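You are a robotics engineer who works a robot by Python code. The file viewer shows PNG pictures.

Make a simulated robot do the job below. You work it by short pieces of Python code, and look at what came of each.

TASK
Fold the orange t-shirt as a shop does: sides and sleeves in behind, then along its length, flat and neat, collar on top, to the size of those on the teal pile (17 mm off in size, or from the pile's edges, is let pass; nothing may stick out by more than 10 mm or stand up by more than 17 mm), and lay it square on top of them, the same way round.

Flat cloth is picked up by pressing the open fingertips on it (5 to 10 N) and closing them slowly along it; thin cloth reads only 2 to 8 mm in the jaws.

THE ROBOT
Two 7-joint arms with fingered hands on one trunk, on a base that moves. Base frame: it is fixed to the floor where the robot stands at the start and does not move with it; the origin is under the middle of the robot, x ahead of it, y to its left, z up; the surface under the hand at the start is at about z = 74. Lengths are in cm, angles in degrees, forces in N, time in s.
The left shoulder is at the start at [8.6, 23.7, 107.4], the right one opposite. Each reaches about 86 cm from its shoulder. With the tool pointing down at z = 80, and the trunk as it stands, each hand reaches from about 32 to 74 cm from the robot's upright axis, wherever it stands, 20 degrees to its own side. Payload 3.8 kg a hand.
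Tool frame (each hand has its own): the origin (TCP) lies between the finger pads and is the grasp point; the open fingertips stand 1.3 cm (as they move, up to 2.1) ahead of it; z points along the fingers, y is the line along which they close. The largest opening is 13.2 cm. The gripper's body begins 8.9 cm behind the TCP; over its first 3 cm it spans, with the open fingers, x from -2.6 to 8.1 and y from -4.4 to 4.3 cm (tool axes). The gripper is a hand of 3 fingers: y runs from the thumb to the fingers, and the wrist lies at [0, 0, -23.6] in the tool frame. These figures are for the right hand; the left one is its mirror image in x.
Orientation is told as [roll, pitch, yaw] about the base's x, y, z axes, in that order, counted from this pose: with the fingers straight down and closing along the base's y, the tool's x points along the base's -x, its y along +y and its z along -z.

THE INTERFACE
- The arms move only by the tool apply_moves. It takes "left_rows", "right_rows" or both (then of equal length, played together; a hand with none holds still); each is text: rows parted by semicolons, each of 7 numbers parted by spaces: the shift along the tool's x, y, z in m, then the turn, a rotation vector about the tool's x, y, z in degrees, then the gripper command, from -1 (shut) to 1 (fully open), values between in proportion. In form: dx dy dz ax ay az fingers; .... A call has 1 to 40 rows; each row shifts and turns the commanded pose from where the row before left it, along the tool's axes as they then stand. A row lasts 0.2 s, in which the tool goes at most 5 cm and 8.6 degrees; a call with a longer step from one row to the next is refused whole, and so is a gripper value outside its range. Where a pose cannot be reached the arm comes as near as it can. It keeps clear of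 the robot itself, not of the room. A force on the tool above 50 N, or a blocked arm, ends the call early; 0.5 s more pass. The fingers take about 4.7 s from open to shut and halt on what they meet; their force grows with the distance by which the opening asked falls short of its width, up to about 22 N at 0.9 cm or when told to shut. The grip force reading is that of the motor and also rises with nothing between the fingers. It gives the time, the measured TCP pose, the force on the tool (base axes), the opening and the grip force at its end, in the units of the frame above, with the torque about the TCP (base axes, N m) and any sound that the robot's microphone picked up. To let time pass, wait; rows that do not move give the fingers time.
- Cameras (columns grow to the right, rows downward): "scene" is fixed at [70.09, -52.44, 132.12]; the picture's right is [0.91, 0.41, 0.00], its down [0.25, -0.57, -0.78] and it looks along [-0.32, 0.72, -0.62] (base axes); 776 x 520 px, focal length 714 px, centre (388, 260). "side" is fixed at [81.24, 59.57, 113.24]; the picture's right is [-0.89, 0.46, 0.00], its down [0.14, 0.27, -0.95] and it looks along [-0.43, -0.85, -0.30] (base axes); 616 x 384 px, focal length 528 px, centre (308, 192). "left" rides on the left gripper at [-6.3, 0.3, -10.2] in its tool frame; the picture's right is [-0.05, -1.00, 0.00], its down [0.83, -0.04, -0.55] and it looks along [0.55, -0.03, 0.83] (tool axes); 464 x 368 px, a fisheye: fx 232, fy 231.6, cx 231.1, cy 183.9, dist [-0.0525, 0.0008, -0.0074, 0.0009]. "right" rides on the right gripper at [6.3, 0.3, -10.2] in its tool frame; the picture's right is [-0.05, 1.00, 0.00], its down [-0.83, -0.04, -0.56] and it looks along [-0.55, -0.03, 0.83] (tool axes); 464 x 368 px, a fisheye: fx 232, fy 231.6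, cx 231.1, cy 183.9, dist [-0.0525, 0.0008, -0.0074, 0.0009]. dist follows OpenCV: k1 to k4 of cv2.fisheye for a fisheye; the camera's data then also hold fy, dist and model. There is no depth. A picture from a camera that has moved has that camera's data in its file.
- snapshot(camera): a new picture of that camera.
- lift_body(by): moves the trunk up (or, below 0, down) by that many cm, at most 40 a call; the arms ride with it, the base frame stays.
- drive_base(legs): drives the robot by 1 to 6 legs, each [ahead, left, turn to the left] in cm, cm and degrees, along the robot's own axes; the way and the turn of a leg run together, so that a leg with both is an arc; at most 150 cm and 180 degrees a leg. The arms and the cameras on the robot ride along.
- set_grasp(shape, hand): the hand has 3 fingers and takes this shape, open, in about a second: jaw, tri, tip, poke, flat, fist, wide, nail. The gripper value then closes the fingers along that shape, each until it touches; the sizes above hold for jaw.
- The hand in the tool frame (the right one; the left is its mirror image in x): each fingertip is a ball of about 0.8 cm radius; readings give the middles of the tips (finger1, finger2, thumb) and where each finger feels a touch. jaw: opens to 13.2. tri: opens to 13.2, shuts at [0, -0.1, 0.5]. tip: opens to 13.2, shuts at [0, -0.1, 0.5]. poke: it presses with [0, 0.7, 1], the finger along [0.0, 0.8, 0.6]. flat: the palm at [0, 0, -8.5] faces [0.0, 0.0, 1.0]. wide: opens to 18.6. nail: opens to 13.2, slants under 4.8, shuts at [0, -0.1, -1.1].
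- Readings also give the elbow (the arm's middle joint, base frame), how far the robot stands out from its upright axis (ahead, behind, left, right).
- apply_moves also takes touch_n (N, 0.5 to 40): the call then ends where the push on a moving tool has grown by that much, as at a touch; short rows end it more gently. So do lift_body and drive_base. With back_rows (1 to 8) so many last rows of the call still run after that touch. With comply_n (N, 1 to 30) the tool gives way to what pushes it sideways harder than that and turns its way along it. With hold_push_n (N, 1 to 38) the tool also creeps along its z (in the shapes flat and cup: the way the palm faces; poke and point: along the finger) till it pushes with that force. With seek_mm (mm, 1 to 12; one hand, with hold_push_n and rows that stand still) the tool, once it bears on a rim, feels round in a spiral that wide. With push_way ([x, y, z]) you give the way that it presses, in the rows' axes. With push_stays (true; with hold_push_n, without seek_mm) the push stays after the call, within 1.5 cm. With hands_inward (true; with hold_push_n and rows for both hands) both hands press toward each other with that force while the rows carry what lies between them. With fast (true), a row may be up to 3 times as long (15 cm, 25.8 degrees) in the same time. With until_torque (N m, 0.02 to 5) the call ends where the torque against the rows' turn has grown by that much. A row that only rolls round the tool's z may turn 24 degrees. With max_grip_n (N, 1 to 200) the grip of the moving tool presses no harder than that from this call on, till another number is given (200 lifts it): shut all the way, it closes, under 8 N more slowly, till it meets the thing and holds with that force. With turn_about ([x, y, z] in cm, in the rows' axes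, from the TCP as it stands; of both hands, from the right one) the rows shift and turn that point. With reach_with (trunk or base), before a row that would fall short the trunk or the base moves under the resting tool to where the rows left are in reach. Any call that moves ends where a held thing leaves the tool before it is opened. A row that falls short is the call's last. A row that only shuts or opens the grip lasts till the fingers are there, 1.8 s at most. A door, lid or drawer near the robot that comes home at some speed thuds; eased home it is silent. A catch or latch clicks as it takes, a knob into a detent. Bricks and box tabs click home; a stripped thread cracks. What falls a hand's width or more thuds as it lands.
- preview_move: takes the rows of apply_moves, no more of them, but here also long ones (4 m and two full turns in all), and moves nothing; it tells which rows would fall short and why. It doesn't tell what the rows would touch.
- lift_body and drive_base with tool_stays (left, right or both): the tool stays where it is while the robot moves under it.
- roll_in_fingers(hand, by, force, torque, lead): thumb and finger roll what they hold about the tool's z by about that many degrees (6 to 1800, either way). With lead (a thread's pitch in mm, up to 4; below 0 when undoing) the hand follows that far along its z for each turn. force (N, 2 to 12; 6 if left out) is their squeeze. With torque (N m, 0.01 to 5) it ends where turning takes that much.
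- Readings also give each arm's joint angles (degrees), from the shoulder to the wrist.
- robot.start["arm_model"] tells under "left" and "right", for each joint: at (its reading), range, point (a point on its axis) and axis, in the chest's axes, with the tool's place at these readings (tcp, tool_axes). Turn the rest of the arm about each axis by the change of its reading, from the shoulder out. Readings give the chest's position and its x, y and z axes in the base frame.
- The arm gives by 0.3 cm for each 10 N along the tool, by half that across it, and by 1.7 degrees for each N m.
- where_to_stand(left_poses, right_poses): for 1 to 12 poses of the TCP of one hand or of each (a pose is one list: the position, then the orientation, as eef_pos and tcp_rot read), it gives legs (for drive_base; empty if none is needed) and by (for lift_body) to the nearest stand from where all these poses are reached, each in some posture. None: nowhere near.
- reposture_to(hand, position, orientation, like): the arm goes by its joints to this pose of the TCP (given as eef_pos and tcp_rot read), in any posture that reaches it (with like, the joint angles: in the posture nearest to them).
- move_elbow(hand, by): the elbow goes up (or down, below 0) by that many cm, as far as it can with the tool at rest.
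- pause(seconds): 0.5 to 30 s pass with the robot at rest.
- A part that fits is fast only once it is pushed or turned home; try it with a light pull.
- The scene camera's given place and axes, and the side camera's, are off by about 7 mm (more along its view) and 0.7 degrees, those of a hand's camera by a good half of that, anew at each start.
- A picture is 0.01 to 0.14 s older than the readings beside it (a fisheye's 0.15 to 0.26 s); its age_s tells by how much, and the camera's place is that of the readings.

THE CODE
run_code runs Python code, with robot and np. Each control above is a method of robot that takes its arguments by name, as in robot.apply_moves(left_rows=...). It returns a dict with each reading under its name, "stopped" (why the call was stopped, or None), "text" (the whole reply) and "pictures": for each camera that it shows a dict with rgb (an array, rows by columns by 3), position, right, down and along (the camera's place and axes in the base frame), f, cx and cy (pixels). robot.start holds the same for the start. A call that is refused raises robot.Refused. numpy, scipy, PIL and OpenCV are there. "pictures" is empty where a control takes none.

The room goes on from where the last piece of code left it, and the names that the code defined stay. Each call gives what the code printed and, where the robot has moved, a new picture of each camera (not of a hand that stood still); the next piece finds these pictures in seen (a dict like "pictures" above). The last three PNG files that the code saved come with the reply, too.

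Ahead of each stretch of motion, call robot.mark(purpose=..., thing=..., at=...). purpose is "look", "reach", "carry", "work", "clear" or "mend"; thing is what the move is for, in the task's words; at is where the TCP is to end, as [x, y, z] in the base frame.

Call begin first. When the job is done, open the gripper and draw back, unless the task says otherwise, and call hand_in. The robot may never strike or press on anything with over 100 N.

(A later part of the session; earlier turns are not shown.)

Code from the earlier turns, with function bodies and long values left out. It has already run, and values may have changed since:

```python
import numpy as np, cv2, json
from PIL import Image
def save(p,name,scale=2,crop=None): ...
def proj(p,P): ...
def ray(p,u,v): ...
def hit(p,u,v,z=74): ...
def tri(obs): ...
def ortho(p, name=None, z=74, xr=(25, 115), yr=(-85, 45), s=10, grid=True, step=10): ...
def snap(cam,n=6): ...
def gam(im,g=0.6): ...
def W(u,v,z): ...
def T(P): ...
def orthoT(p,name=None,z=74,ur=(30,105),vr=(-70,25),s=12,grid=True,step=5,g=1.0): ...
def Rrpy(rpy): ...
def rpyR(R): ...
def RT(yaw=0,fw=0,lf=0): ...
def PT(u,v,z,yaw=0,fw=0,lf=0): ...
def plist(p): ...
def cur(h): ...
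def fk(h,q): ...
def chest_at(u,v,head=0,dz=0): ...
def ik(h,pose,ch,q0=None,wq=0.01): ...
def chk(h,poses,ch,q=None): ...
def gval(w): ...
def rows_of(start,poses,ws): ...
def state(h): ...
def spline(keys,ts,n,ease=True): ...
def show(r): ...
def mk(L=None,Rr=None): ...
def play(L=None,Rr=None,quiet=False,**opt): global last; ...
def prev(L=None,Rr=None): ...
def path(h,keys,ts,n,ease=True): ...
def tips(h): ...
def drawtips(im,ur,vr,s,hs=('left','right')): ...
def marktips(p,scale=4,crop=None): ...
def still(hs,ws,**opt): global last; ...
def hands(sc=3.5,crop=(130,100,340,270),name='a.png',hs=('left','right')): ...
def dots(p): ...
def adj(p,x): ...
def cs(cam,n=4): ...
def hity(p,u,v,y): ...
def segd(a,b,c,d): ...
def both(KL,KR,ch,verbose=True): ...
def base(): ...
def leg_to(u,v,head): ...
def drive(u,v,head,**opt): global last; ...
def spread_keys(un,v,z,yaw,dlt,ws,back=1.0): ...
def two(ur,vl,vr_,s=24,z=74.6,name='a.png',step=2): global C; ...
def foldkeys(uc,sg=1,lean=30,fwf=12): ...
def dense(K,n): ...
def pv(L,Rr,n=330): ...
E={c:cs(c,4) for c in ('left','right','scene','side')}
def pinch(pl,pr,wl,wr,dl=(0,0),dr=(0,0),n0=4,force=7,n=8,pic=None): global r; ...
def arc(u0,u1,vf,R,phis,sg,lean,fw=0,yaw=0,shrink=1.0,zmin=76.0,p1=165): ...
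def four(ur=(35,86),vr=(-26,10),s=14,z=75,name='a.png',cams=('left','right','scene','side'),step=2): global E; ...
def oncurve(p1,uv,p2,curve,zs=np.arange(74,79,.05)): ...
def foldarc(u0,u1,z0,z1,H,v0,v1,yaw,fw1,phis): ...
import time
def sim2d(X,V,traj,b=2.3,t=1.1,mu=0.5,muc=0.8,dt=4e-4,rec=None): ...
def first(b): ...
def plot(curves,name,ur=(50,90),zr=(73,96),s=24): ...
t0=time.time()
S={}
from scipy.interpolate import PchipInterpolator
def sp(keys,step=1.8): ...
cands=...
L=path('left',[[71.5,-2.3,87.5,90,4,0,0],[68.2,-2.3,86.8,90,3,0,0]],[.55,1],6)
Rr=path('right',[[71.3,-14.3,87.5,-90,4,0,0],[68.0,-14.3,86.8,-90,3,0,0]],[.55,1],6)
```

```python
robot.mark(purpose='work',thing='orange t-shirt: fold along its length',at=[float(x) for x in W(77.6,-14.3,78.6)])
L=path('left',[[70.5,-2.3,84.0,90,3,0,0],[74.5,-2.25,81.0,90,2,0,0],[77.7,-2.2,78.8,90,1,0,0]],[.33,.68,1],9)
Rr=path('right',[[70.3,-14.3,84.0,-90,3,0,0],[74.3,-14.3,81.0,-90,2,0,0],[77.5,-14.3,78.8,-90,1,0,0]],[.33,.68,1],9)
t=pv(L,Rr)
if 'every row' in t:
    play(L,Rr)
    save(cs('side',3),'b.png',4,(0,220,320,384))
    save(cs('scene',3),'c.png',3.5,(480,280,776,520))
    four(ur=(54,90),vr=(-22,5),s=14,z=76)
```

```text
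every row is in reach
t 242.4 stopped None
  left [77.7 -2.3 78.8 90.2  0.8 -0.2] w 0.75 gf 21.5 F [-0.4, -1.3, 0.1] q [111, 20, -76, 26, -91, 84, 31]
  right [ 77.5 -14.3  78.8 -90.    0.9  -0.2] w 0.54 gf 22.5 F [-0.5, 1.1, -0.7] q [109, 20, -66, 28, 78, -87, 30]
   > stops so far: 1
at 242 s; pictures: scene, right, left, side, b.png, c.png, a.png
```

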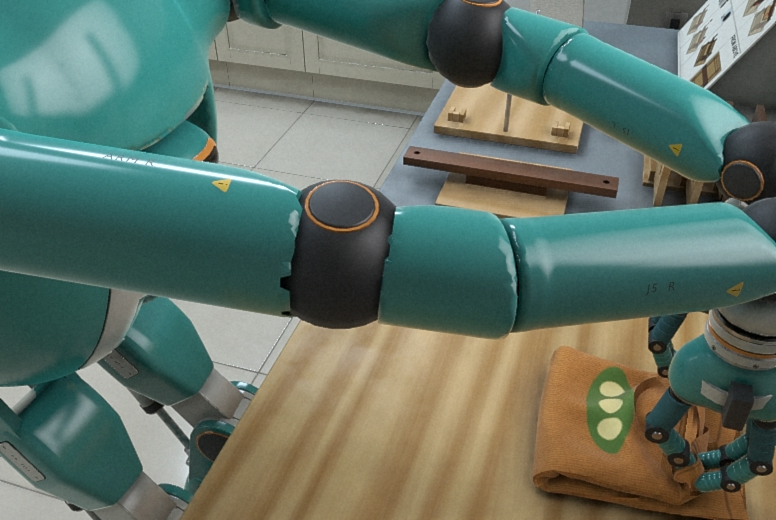

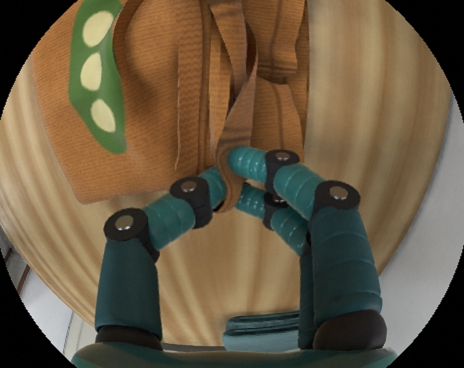

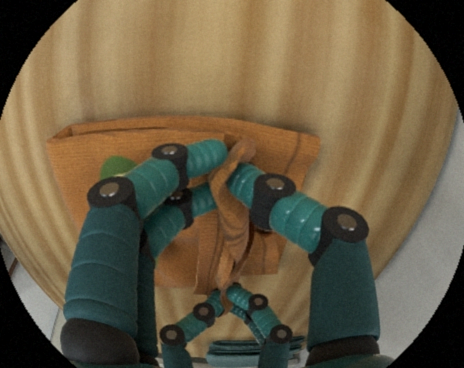

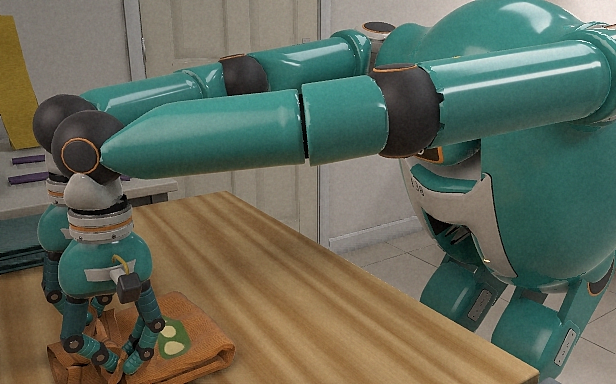

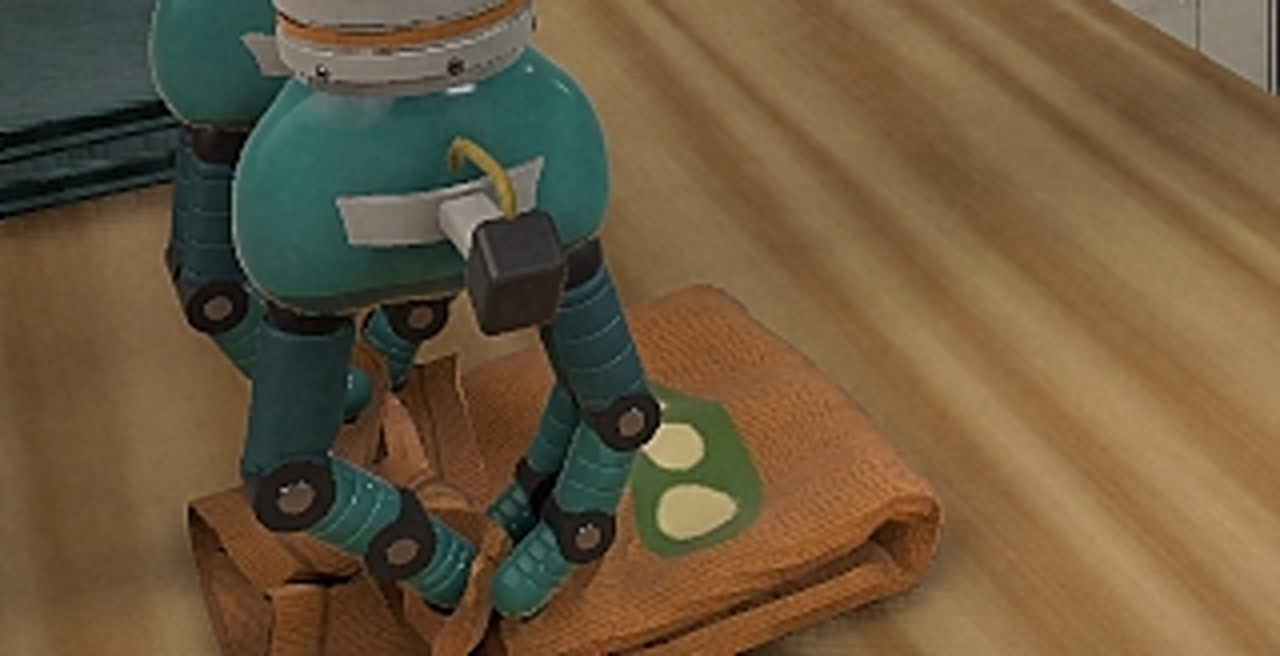

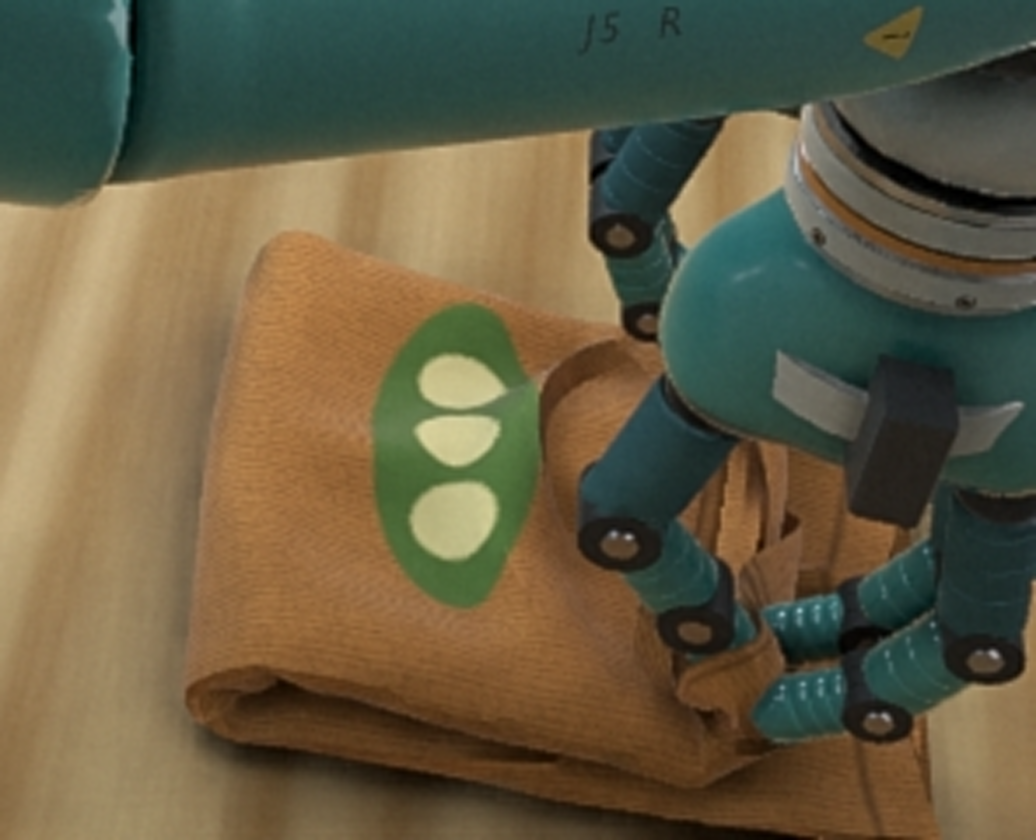

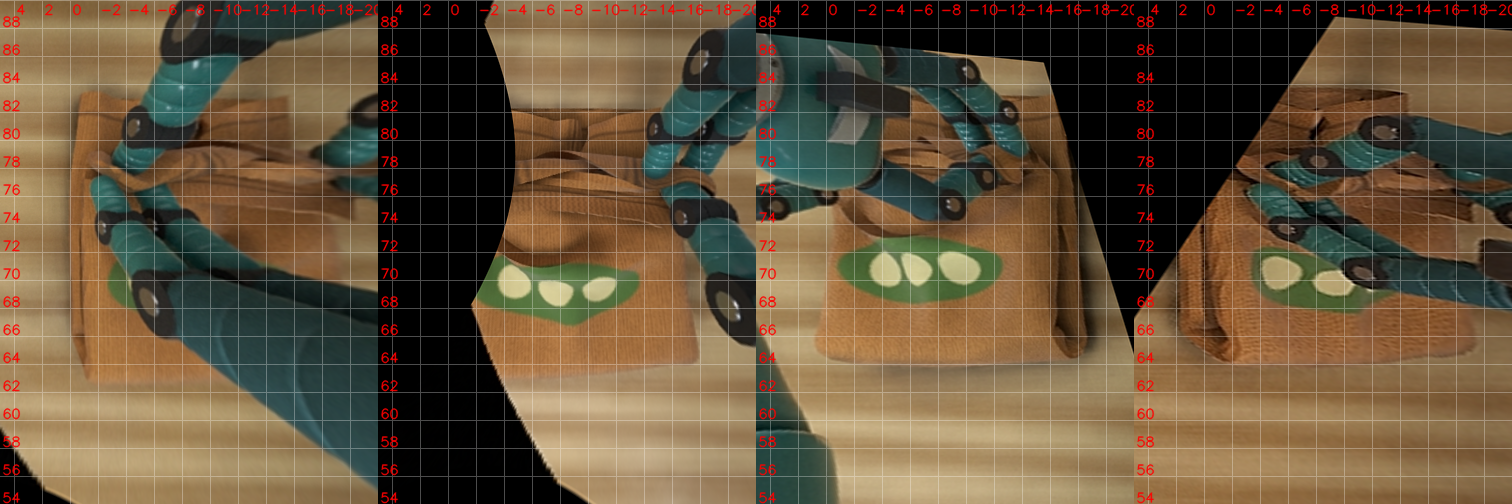

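```python
pr_=snap('right',6); pl_=snap('left',6)
save(pr_,'a.png',4,(20,0,330,230))
save(pl_,'b.png',4,(30,100,340,310))
save(cs('scene',8),'c.png',5,(520,335,760,505))
```

```text
at 242 s; pictures: a.png, b.png, c.png
```

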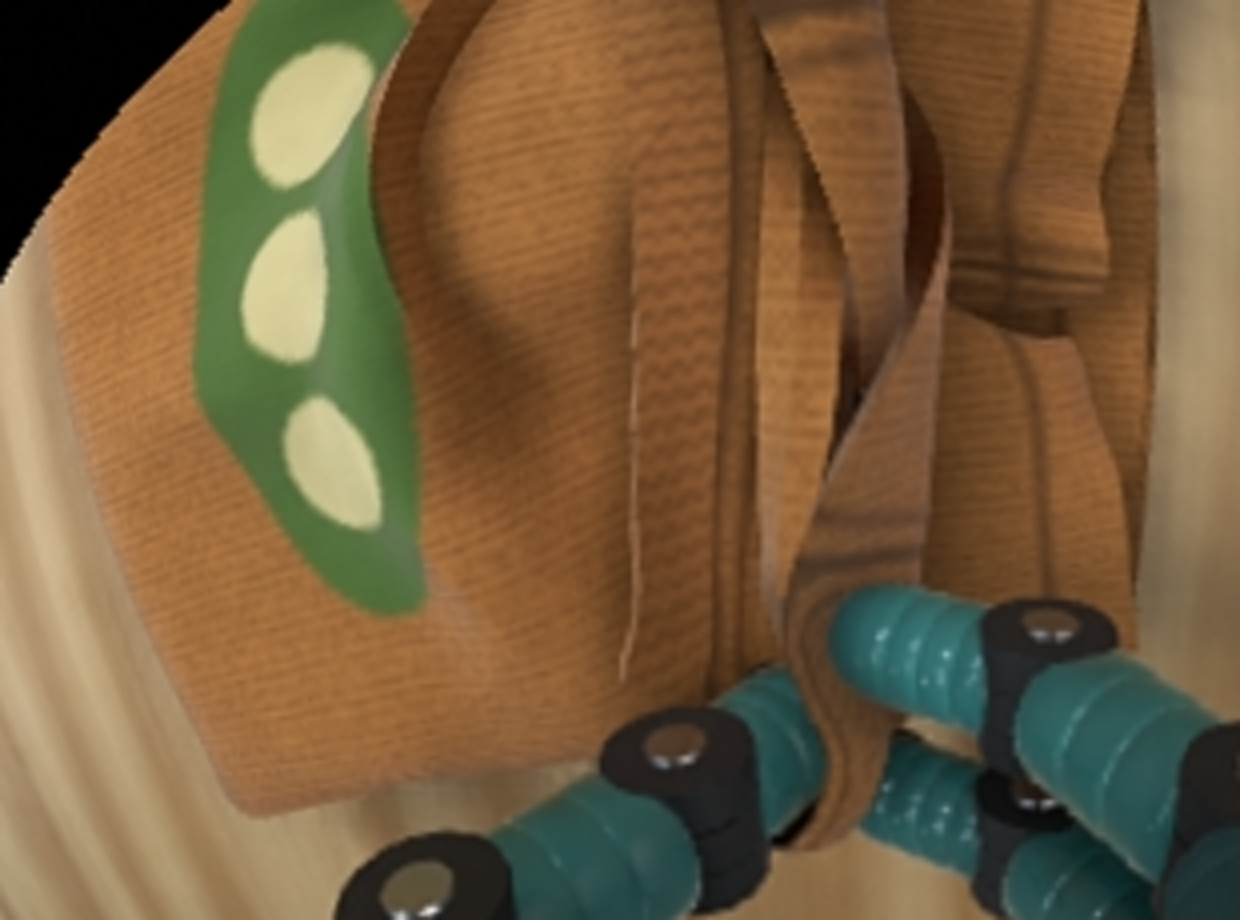

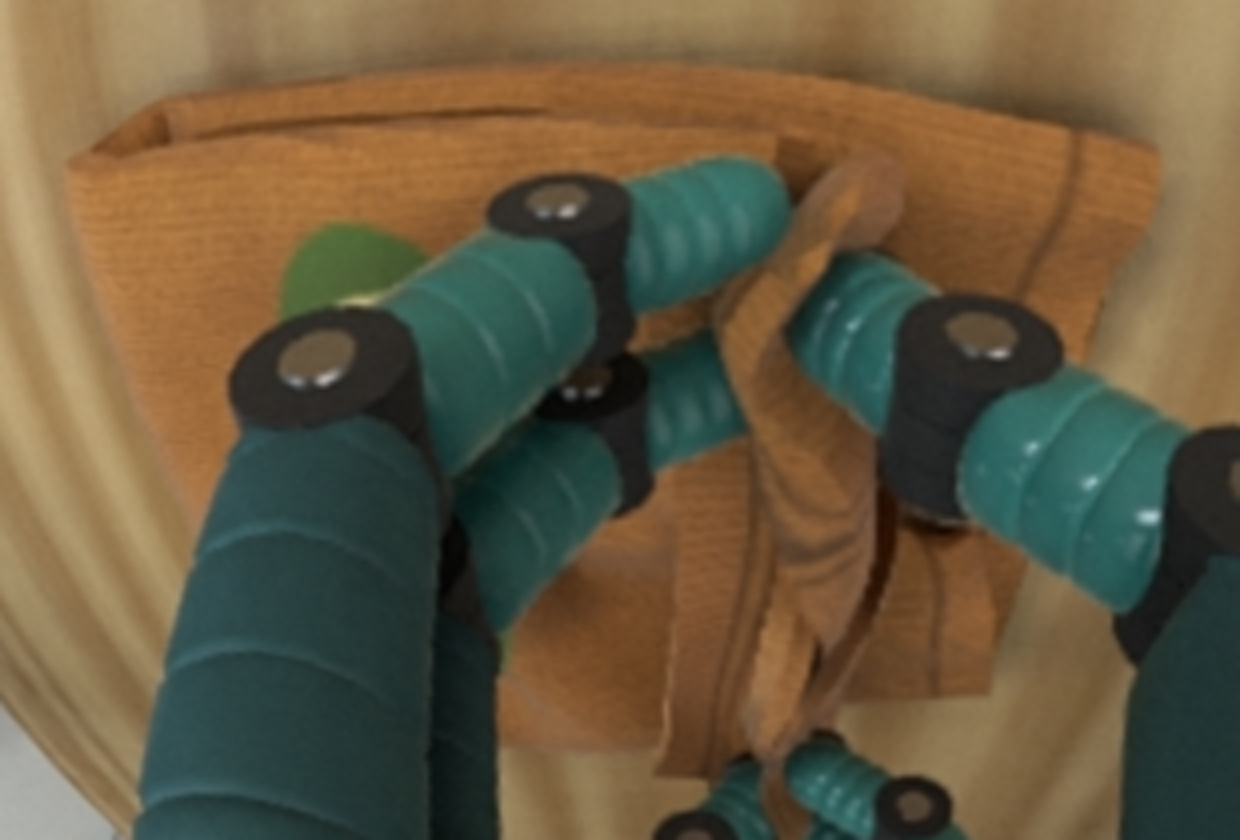

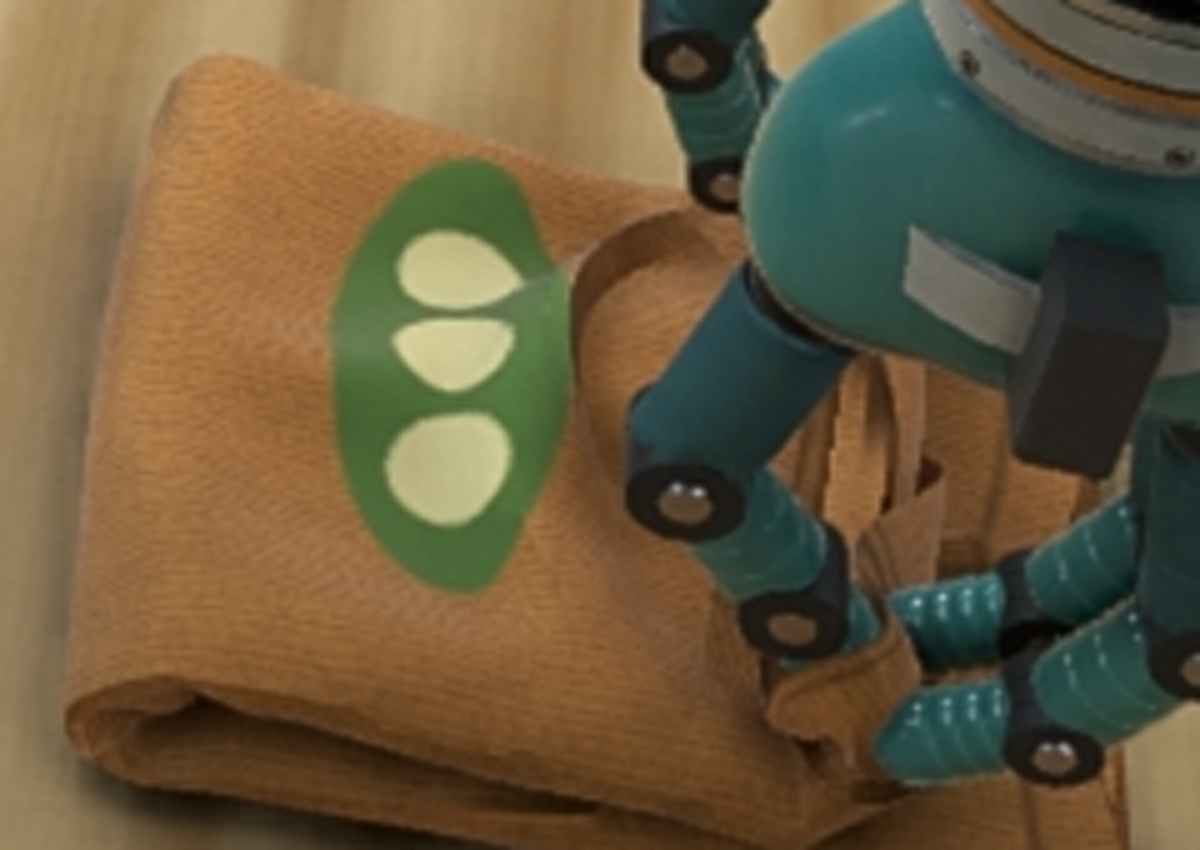

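```python
def sim2p(st,traj,b=2.3,b2=4.0,My=5.0,t=1.1,mu=0.5,muc=0.8,dt=3e-4,hold=True):
    "st: X,V,P(plastic angle); My yield moment in rho*g*cm^2; traj rows u,z[,tilt]"
    X,V,P=st; g=981.; EI=g*b**3; K2=g*b2**3; k=1.2e6; N=len(X); out=[]; ay=My*g/K2
    for j in range(len(traj)-1):
        ns=int(0.2/dt)
        for i in range(ns):
            f=(i+1)/ns; p=traj[j]*(1-f)+traj[j+1]*f
            d=X[1:]-X[:-1]; l=np.sqrt((d*d).sum(1)); e=d/l[:,None]; n=np.stack([-e[:,1],e[:,0]],1)
            F=np.zeros_like(X); F[:,1]=-g; dv=V[1:]-V[:-1]
            fs=(k*(l-1)+60*(dv*e).sum(1))[:,None]*e
            th=np.arctan2(e[:-1,0]*e[1:,1]-e[:-1,1]*e[1:,0],(e[:-1]*e[1:]).sum(1)); om=(dv*n).sum(1); 
            P[:]=np.clip(P,th-ay,th+ay)
            M=EI*th+K2*(th-P)+50*(om[1:]-om[:-1])
            tq=np.zeros(N-1); tq[:-1]+=M; tq[1:]-=M
            fs=fs-tq[:,None]*n
            F[:-1]+=fs; F[1:]-=fs
            V+=dt*(F-5*V)
            im=int(np.argmin(X[:,0])); fl=np.full(N,74.5); mm=np.full(N,mu)
            if im>3: fl[:im-2]=74.5+t; mm[:im-2]=muc
            zn=X[:,1]+dt*V[:,1]; pen=np.clip((fl-zn)/dt,0,None); pen=np.minimum(pen,np.abs(V[:,1])+1)
            V[:,1]+=pen; V[:,0]-=np.sign(V[:,0])*np.minimum(np.abs(V[:,0]),mm*pen)
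            X+=dt*V
            if hold: X[0]=p[:2]; V[0]=0; X[1]=p[:2]+np.array([0,-1.]); V[1]=0
        out.append(X.copy())
    return out
def hist(**kw):
    X=np.zeros((40,2)); X[:,1]=74.5; X[0]=[45.9,75.9]; X[1]=[45.9,74.9]; X[2:,0]=46.7+np.arange(38); st=[X,np.zeros_like(X),np.zeros(38)]
    a=foldarc(45.9,77.3,75.8,78.2,11.5,0,0,0,0,[0,5,13,23,34,34])[:,[0,2]]
    c=foldarc(45.9,77.3,75.8,78.2,12.3,0,0,0,0,[43,54,66,78,90,102,114,125,135,143,148,148])[:,[0,2]]
    o1=sim2p(st,np.vstack([a,c]),**kw)
    tr=sp([(74.9,84.5),(71.4,87.5),(68.1,86.8)]); o2=sim2p(st,np.vstack([tr,tr[-1]]),**kw)
    tr=sp([(68.1,86.8),(70.4,84),(74.4,81),(77.6,78.8)]); o3=sim2p(st,np.vstack([tr,tr[-1]]),**kw)
    return st,[o1[-1],o2[-1],o3[-1]]
H={}
for i,kw in enumerate([dict(b=2.2,My=3),dict(b=2.2,My=6),dict(b=1.6,My=6),dict(b=1.6,My=10),dict(b=2.6,My=5),dict(b=1.2,My=4)]):
    H[i]=(kw,)+hist(**kw); print(kw,[ (x[:,0].min().round(2),x[x[:,0]<67][:,1].max().round(1)) for x in H[i][2]],H[i][2][-1][-1,0].round(2))
plot(H[1][2],'a.png'); plot(H[3][2],'b.png')
```

```text
{'b': 2.2, 'My': 3} [(np.float64(63.13), np.float64(76.7)), (np.float64(62.99), np.float64(76.5)), (np.float64(62.98), np.float64(76.6))] 83.86
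{'b': 2.2, 'My': 6} [(np.float64(62.71), np.float64(77.3)), (np.float64(62.02), np.float64(77.1)), (np.float64(62.88), np.float64(77.1))] 83.86
{'b': 1.6, 'My': 6} [(np.float64(62.67), np.float64(76.6)), (np.float64(62.55), np.float64(76.4)), (np.float64(62.72), np.float64(76.4))] 83.87
{'b': 1.6, 'My': 10} [(np.float64(62.45), np.float64(77.3)), (np.float64(62.22), np.float64(77.2)), (np.float64(62.76), np.float64(77.0))] 83.87
{'b': 2.6, 'My': 5} [(np.float64(62.74), np.float64(77.6)), (np.float64(60.21), np.float64(81.1)), (np.float64(62.92), np.float64(77.2))] 83.85
{'b': 1.2, 'My': 4} [(np.float64(62.7), np.float64(75.9)), (np.float64(62.7), np.float64(75.9)), (np.float64(62.7), np.float64(75.9))] 83.87
at 242 s; pictures: a.png, b.png
```

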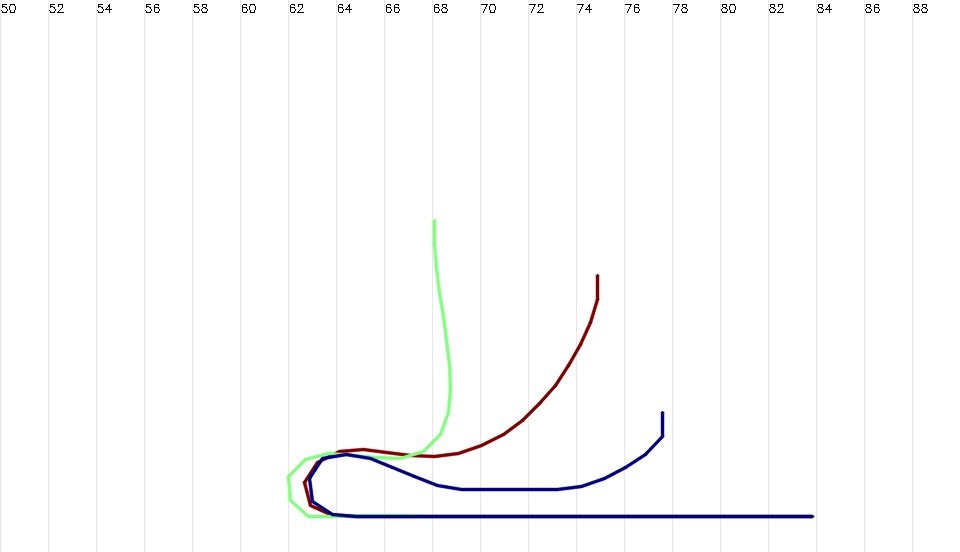

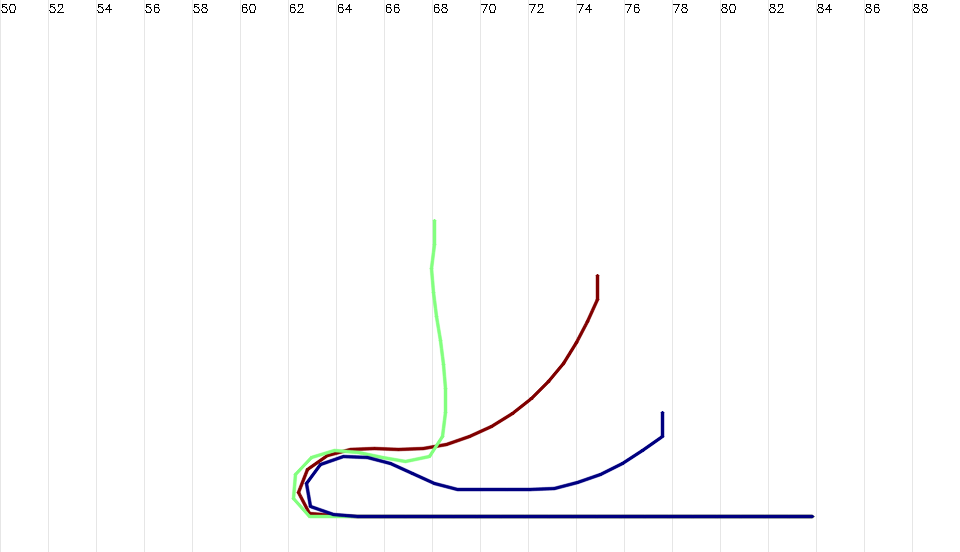

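```python
cands={'B':[(77.6,78.8),(73,85),(67,89),(63,88.5),(64,85.5),(70,82.5),(75.6,78.6)],
 'C':[(77.6,78.8),(73,86),(66,91),(60,90),(59.5,87),(68,84),(75.6,78.6)],
 'D':[(77.6,78.8),(73,86),(65,91.5),(58,90),(56,87),(66,84.5),(75.6,78.6)],
 'E':[(77.6,78.8),(74,86),(68,90.5),(64.5,90.5),(63.5,87.5),(69,83.5),(75.6,78.6)],
 'G':[(77.6,78.8),(74,86.5),(68,91),(62,91),(58,88),(66,85),(75.6,78.6)],
 'P':[(77.6,78.8),(77.6,77.4),(74.6,77.4)]}
for i in (0,1,3):
  kw,st0,_=H[i]
  for k_,c in cands.items():
    st=[a.copy() for a in st0]; tr=sp(c,2.6); tr=np.vstack([tr,tr[-1]])
    o=sim2p(st,tr,**kw); X=st[0]; print(kw,k_,'dfold',(X[:,0].min()-st0[0][:,0].min()).round(2),'min',(min(x[:,0].min() for x in o)).round(2),'hem',X[-1,0].round(2),'zmax',X[4:,1].max().round(1))
    if i==3 and k_ in 'BC': plot(o,{'B':'a.png','C':'b.png'}[k_])
```

```text
{'b': 2.2, 'My': 3} B dfold -1.23 min 58.41 hem 83.86 zmax 76.9
{'b': 2.2, 'My': 3} C dfold -1.27 min 56.58 hem 83.86 zmax 76.8
{'b': 2.2, 'My': 3} D dfold -1.26 min 55.53 hem 83.86 zmax 76.9
{'b': 2.2, 'My': 3} E dfold -1.26 min 58.23 hem 83.86 zmax 76.9
{'b': 2.2, 'My': 3} G dfold -1.26 min 56.7 hem 83.86 zmax 76.8
{'b': 2.2, 'My': 3} P dfold -0.02 min 62.96 hem 83.86 zmax 76.6
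{'b': 2.2, 'My': 6} B dfold -1.02 min 58.63 hem 83.86 zmax 77.3
{'b': 2.2, 'My': 6} C dfold -1.11 min 56.54 hem 83.86 zmax 77.1
{'b': 2.2, 'My': 6} D dfold -1.1 min 55.4 hem 83.86 zmax 77.1
{'b': 2.2, 'My': 6} E dfold -1.07 min 58.51 hem 83.86 zmax 77.2
{'b': 2.2, 'My': 6} G dfold -1.09 min 56.58 hem 83.86 zmax 77.1
{'b': 2.2, 'My': 6} P dfold -0.49 min 62.38 hem 83.86 zmax 77.1
{'b': 1.6, 'My': 10} B dfold -0.75 min 60.5 hem 83.87 zmax 77.5
{'b': 1.6, 'My': 10} C dfold -0.82 min 58.07 hem 83.87 zmax 77.4
{'b': 1.6, 'My': 10} D dfold -1.14 min 55.7 hem 83.87 zmax 77.0
{'b': 1.6, 'My': 10} E dfold -0.8 min 60.68 hem 83.87 zmax 77.4
{'b': 1.6, 'My': 10} G dfold -0.87 min 57.18 hem 83.87 zmax 77.5
{'b': 1.6, 'My': 10} P dfold -1.36 min 61.4 hem 83.87 zmax 77.4
at 242 s; pictures: a.png, b.png
```

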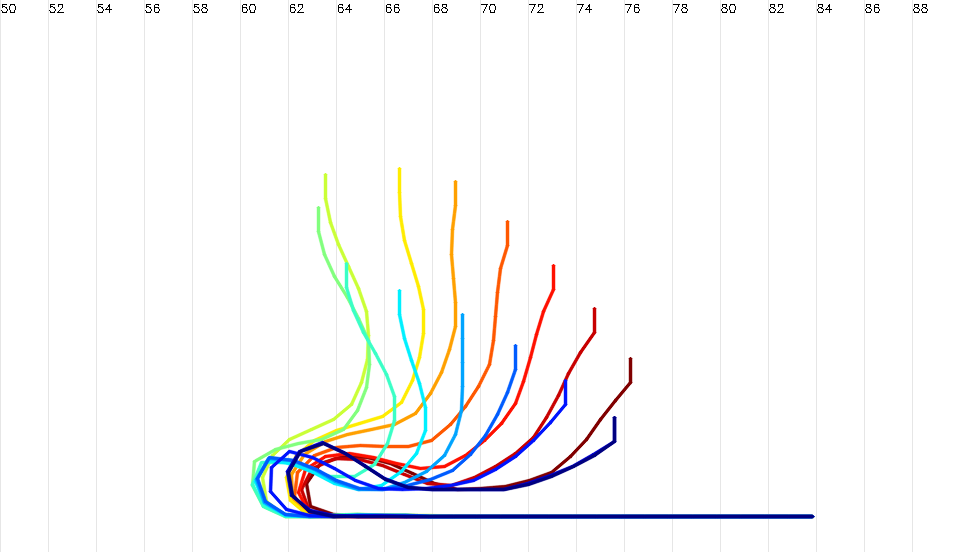

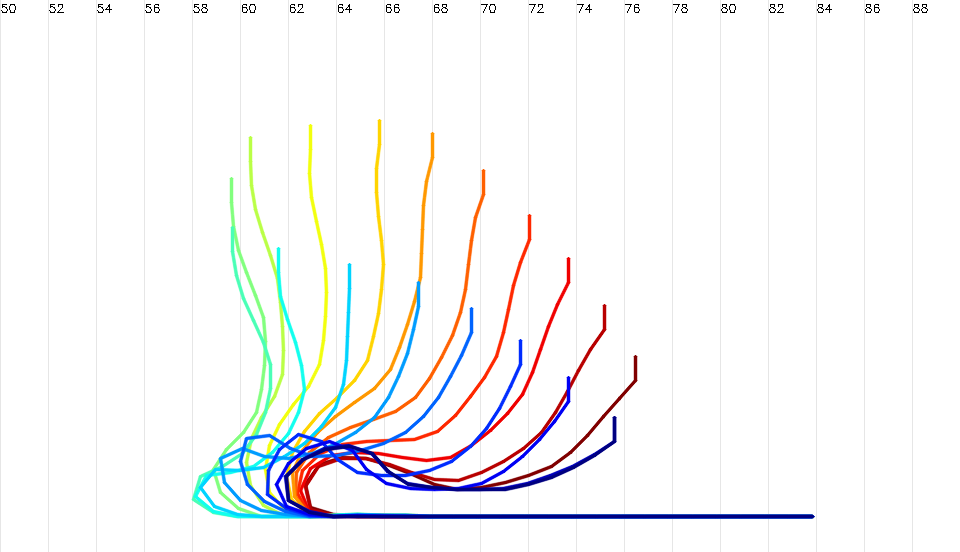

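```python
robot.mark(purpose='mend',thing='orange t-shirt: lay the length fold 1 cm nearer',at=[float(x) for x in W(73,-14.3,80)])
tr=sp([(77.6,78.8),(73.5,86),(66,91.2),(59.5,90.2),(57,87.2),(59,85.6),(66,84.0),(72.8,80.4)],2.9)[1:]
n=len(tr); print(n)
vL=np.interp(np.arange(n),[0,n*.5,n-1],[-2.3,-2.5,-2.25]); 
L=np.array([[p[0]+.1,v,p[1],90,0,0,0] for p,v in zip(tr,vL)]); Rr=np.array([[p[0]-.1,v-12.0,p[1],-90,0,0,0] for p,v in zip(tr,vL)])
t=pv(L,Rr)
if 'every row' in t:
    k=int(np.argmin(tr[:,0]))+1
    play(L[:k],Rr[:k]); Lrest,Rrest=L[k:],Rr[k:]
    save(cs('side',3),'b.png',3,(0,150,430,384))
    save(cs('scene',3),'c.png',2,(250,200,776,520))
```

```text
16
   every row is in reach
t 244.8 stopped None
  left [57.2 -2.4 86.8 89.8  0.1 -0.1] w 0.75 gf 22.1 F [-0.3, -1.0, 0.2] q [111, 49, -72, 104, -87, 90, 80]
  right [ 57.  -14.5  86.8 -90.    0.2  -0.1] w 0.54 gf 22.0 F [-0.2, 0.5, -1.0] q [103, 48, -61, 106, 88, -99, 78]
   > stops so far: 1
at 245 s; pictures: scene, right, left, side, b.png, c.png
```

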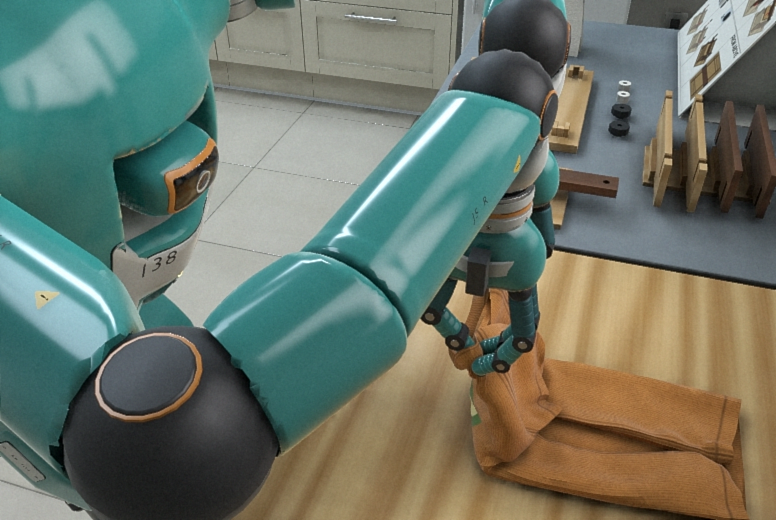

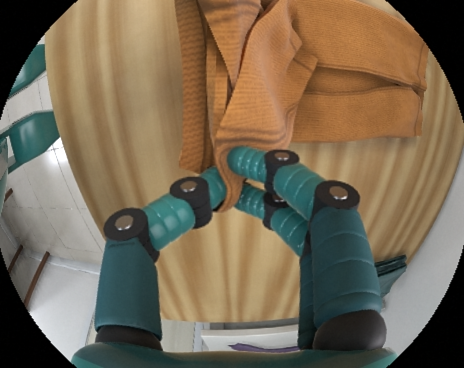

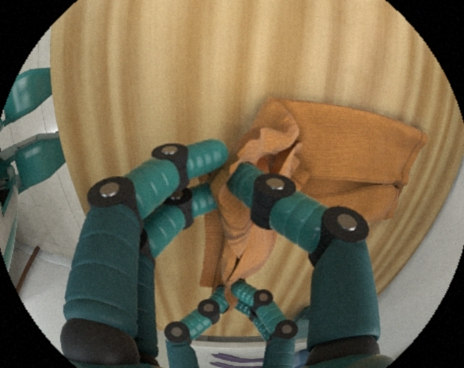

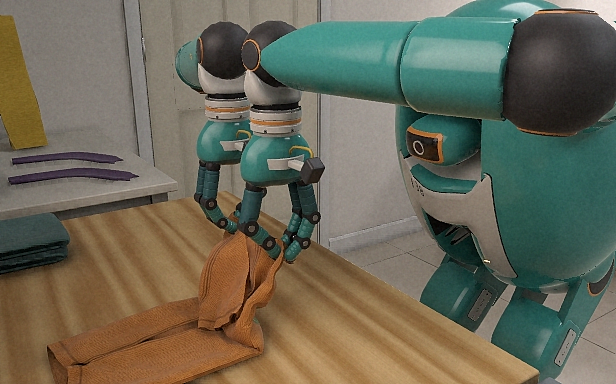

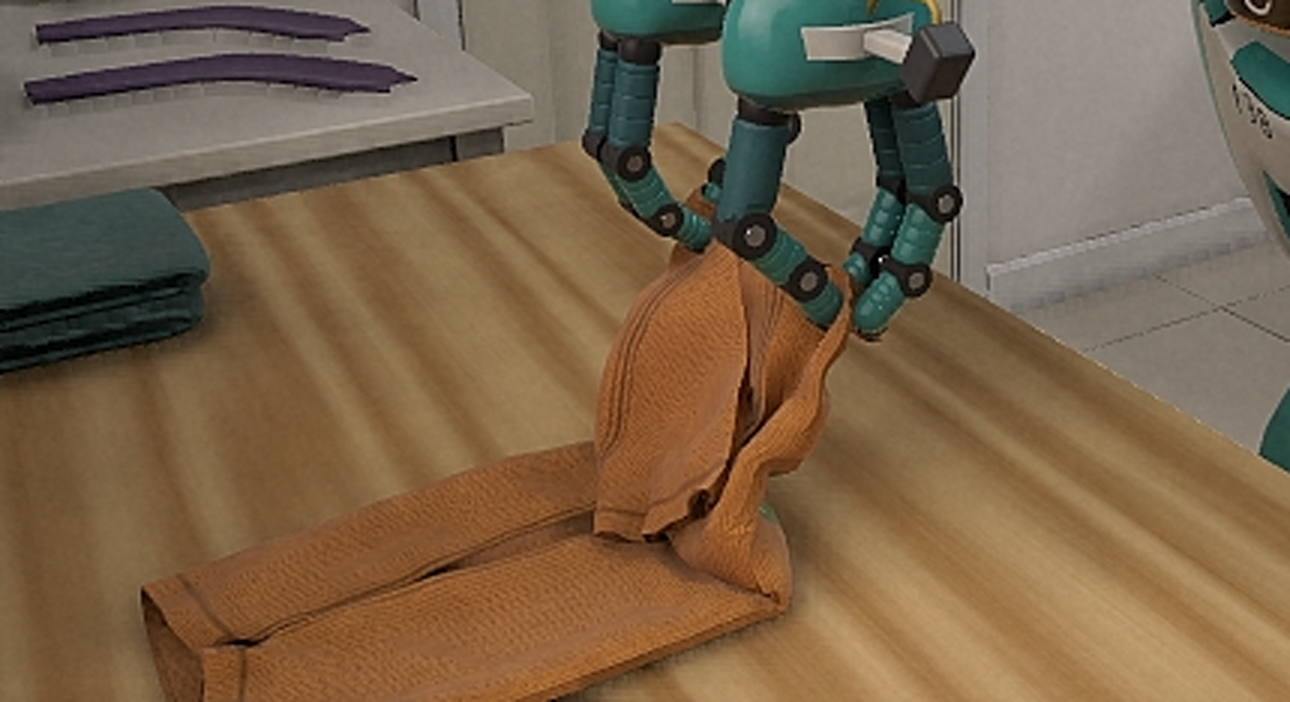

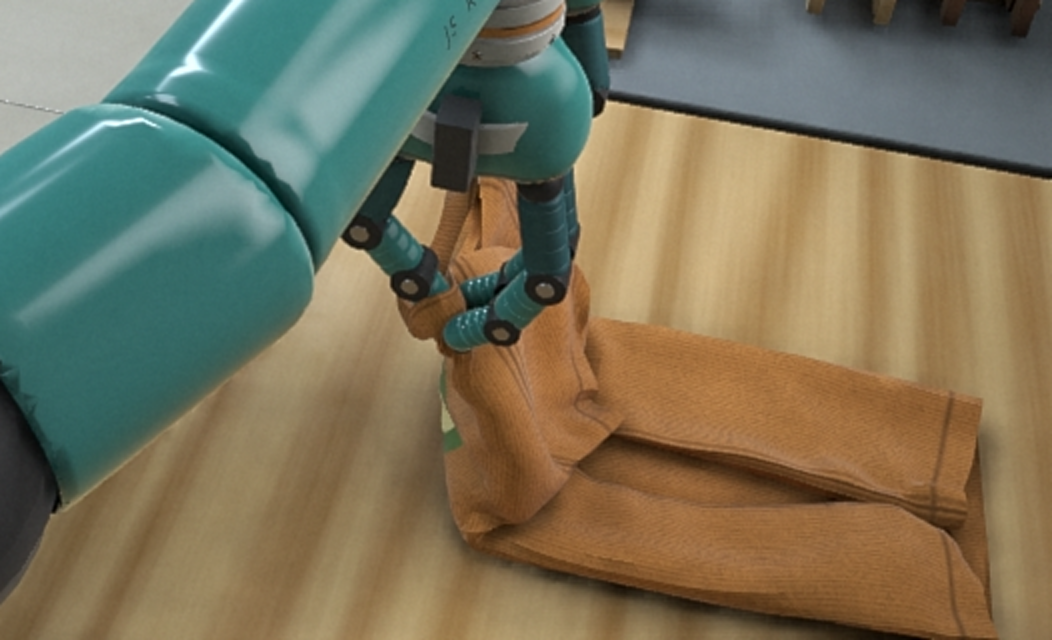

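```python
robot.mark(purpose='work',thing='orange t-shirt: fold along its length',at=[float(x) for x in W(75.5,-14.3,78.6)])
L=path('left',[[60,-2.4,86.6,90,0,0,0],[66.5,-2.3,85.0,90,0,0,0],[73.0,-2.25,80.8,90,0,0,0]],[.22,.58,1],9)
Rr=L.copy(); Rr[:,0]-=.2; Rr[:,1]-=12.0; Rr[:,3]=-90
play(L,Rr)
def foldpos():
    global E
    save(cs('side',3),'b.png',4,(0,220,320,384))
    save(cs('scene',3),'c.png',3.5,(480,280,776,520))
    four(ur=(54,90),vr=(-22,5),s=14,z=76)
foldpos()
```

```text
t 247.7 stopped None
  left [73.  -2.2 80.8 90.2 -0.1 -0.1] w 0.75 gf 21.9 F [-0.4, -1.2, 0.3] q [110, 33, -75, 57, -91, 86, 48]
  right [ 72.7 -14.2  80.8 -90.   -0.2   0.3] w 0.54 gf 21.8 F [-0.4, 0.7, -1.1] q [105, 32, -65, 57, 80, -92, 46]
   > stops so far: 1
at 248 s; pictures: scene, right, left, side, b.png, c.png, a.png
```

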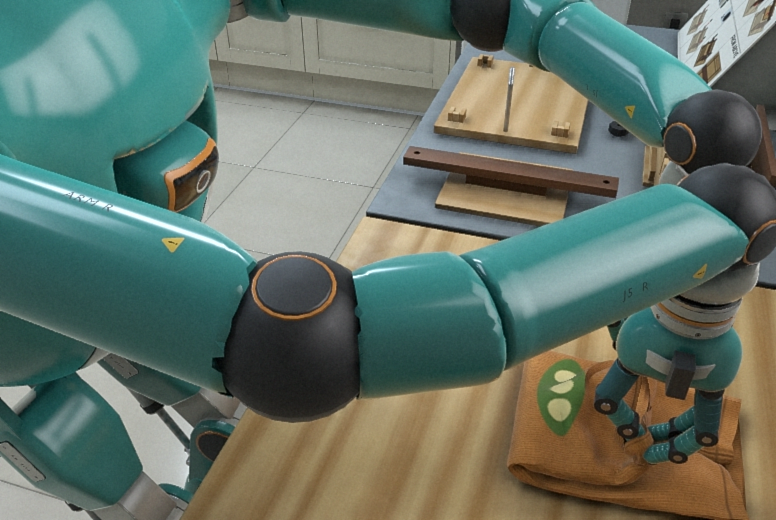

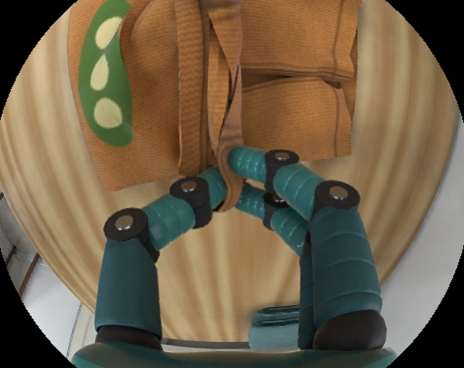

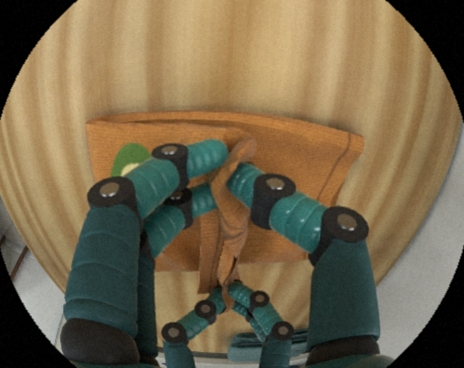

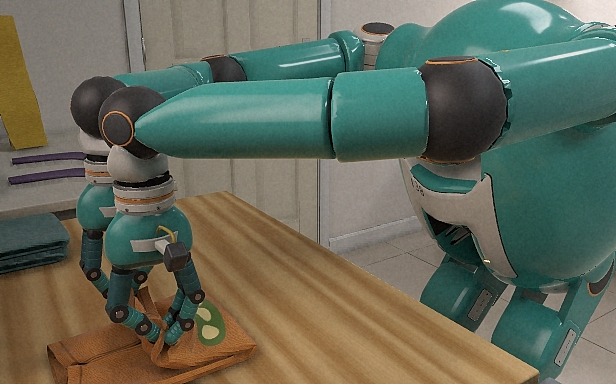

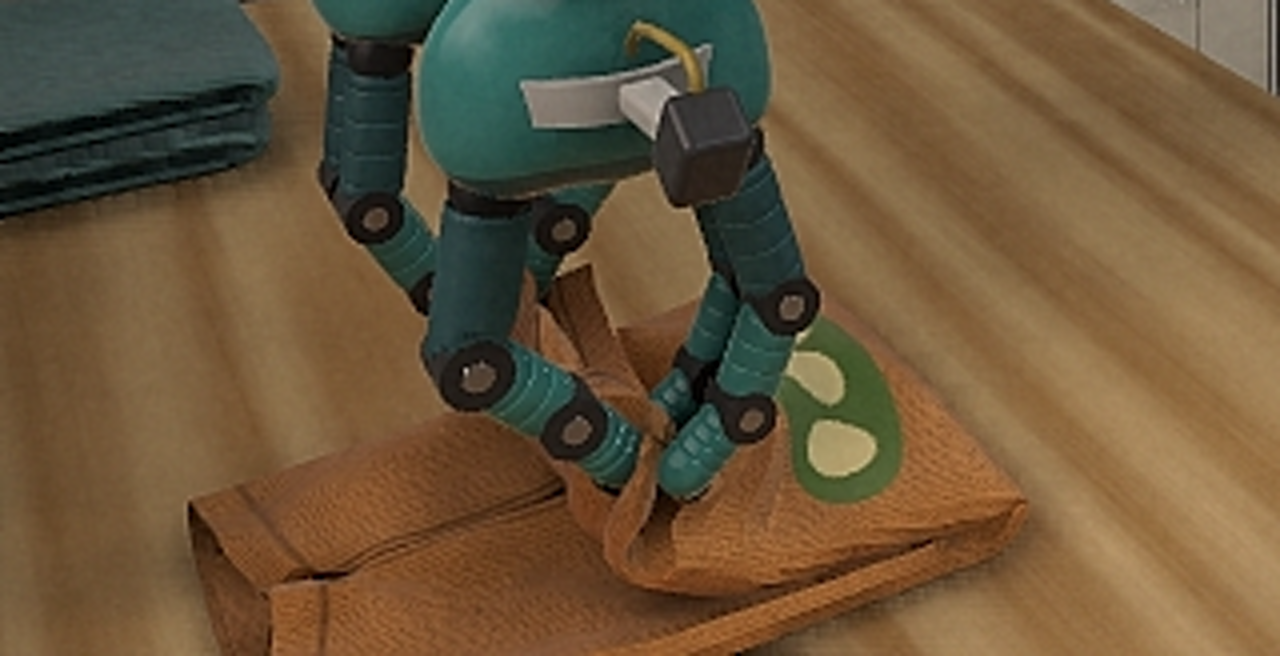

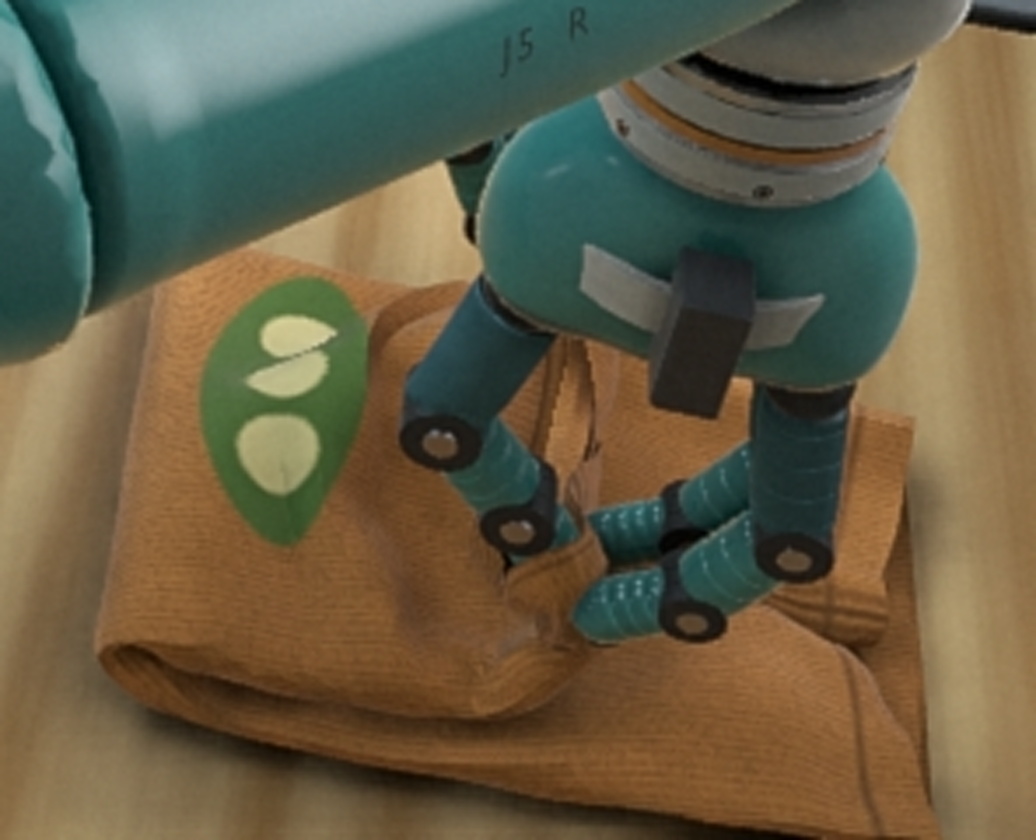

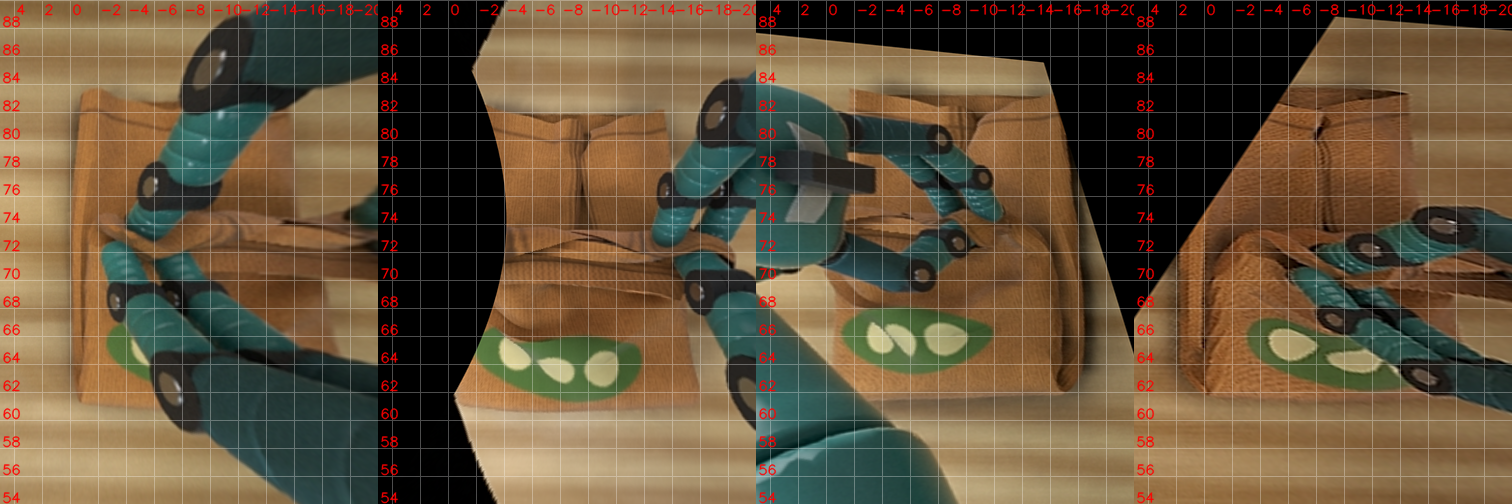

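```python
L=path('left',[[75.9,-2.2,78.6,90,0,0,0]],[1],5)
Rr=path('right',[[75.7,-14.25,78.6,-90,0,0,0]],[1],5)
play(L,Rr)
foldpos()
```

```text
t 249.1 stopped None
  left [75.9 -2.3 78.6 90.2 -0.1 -0.1] w 0.75 gf 22.3 F [-0.4, -1.5, 0.2] q [110, 25, -76, 39, -92, 84, 39]
  right [ 75.8 -14.3  78.6 -90.   -0.2  -0.1] w 0.54 gf 22.1 F [-0.7, 0.9, -0.9] q [107, 24, -65, 39, 78, -88, 36]
   > stops so far: 1
at 249 s; pictures: scene, right, left, side, b.png, c.png, a.png
```

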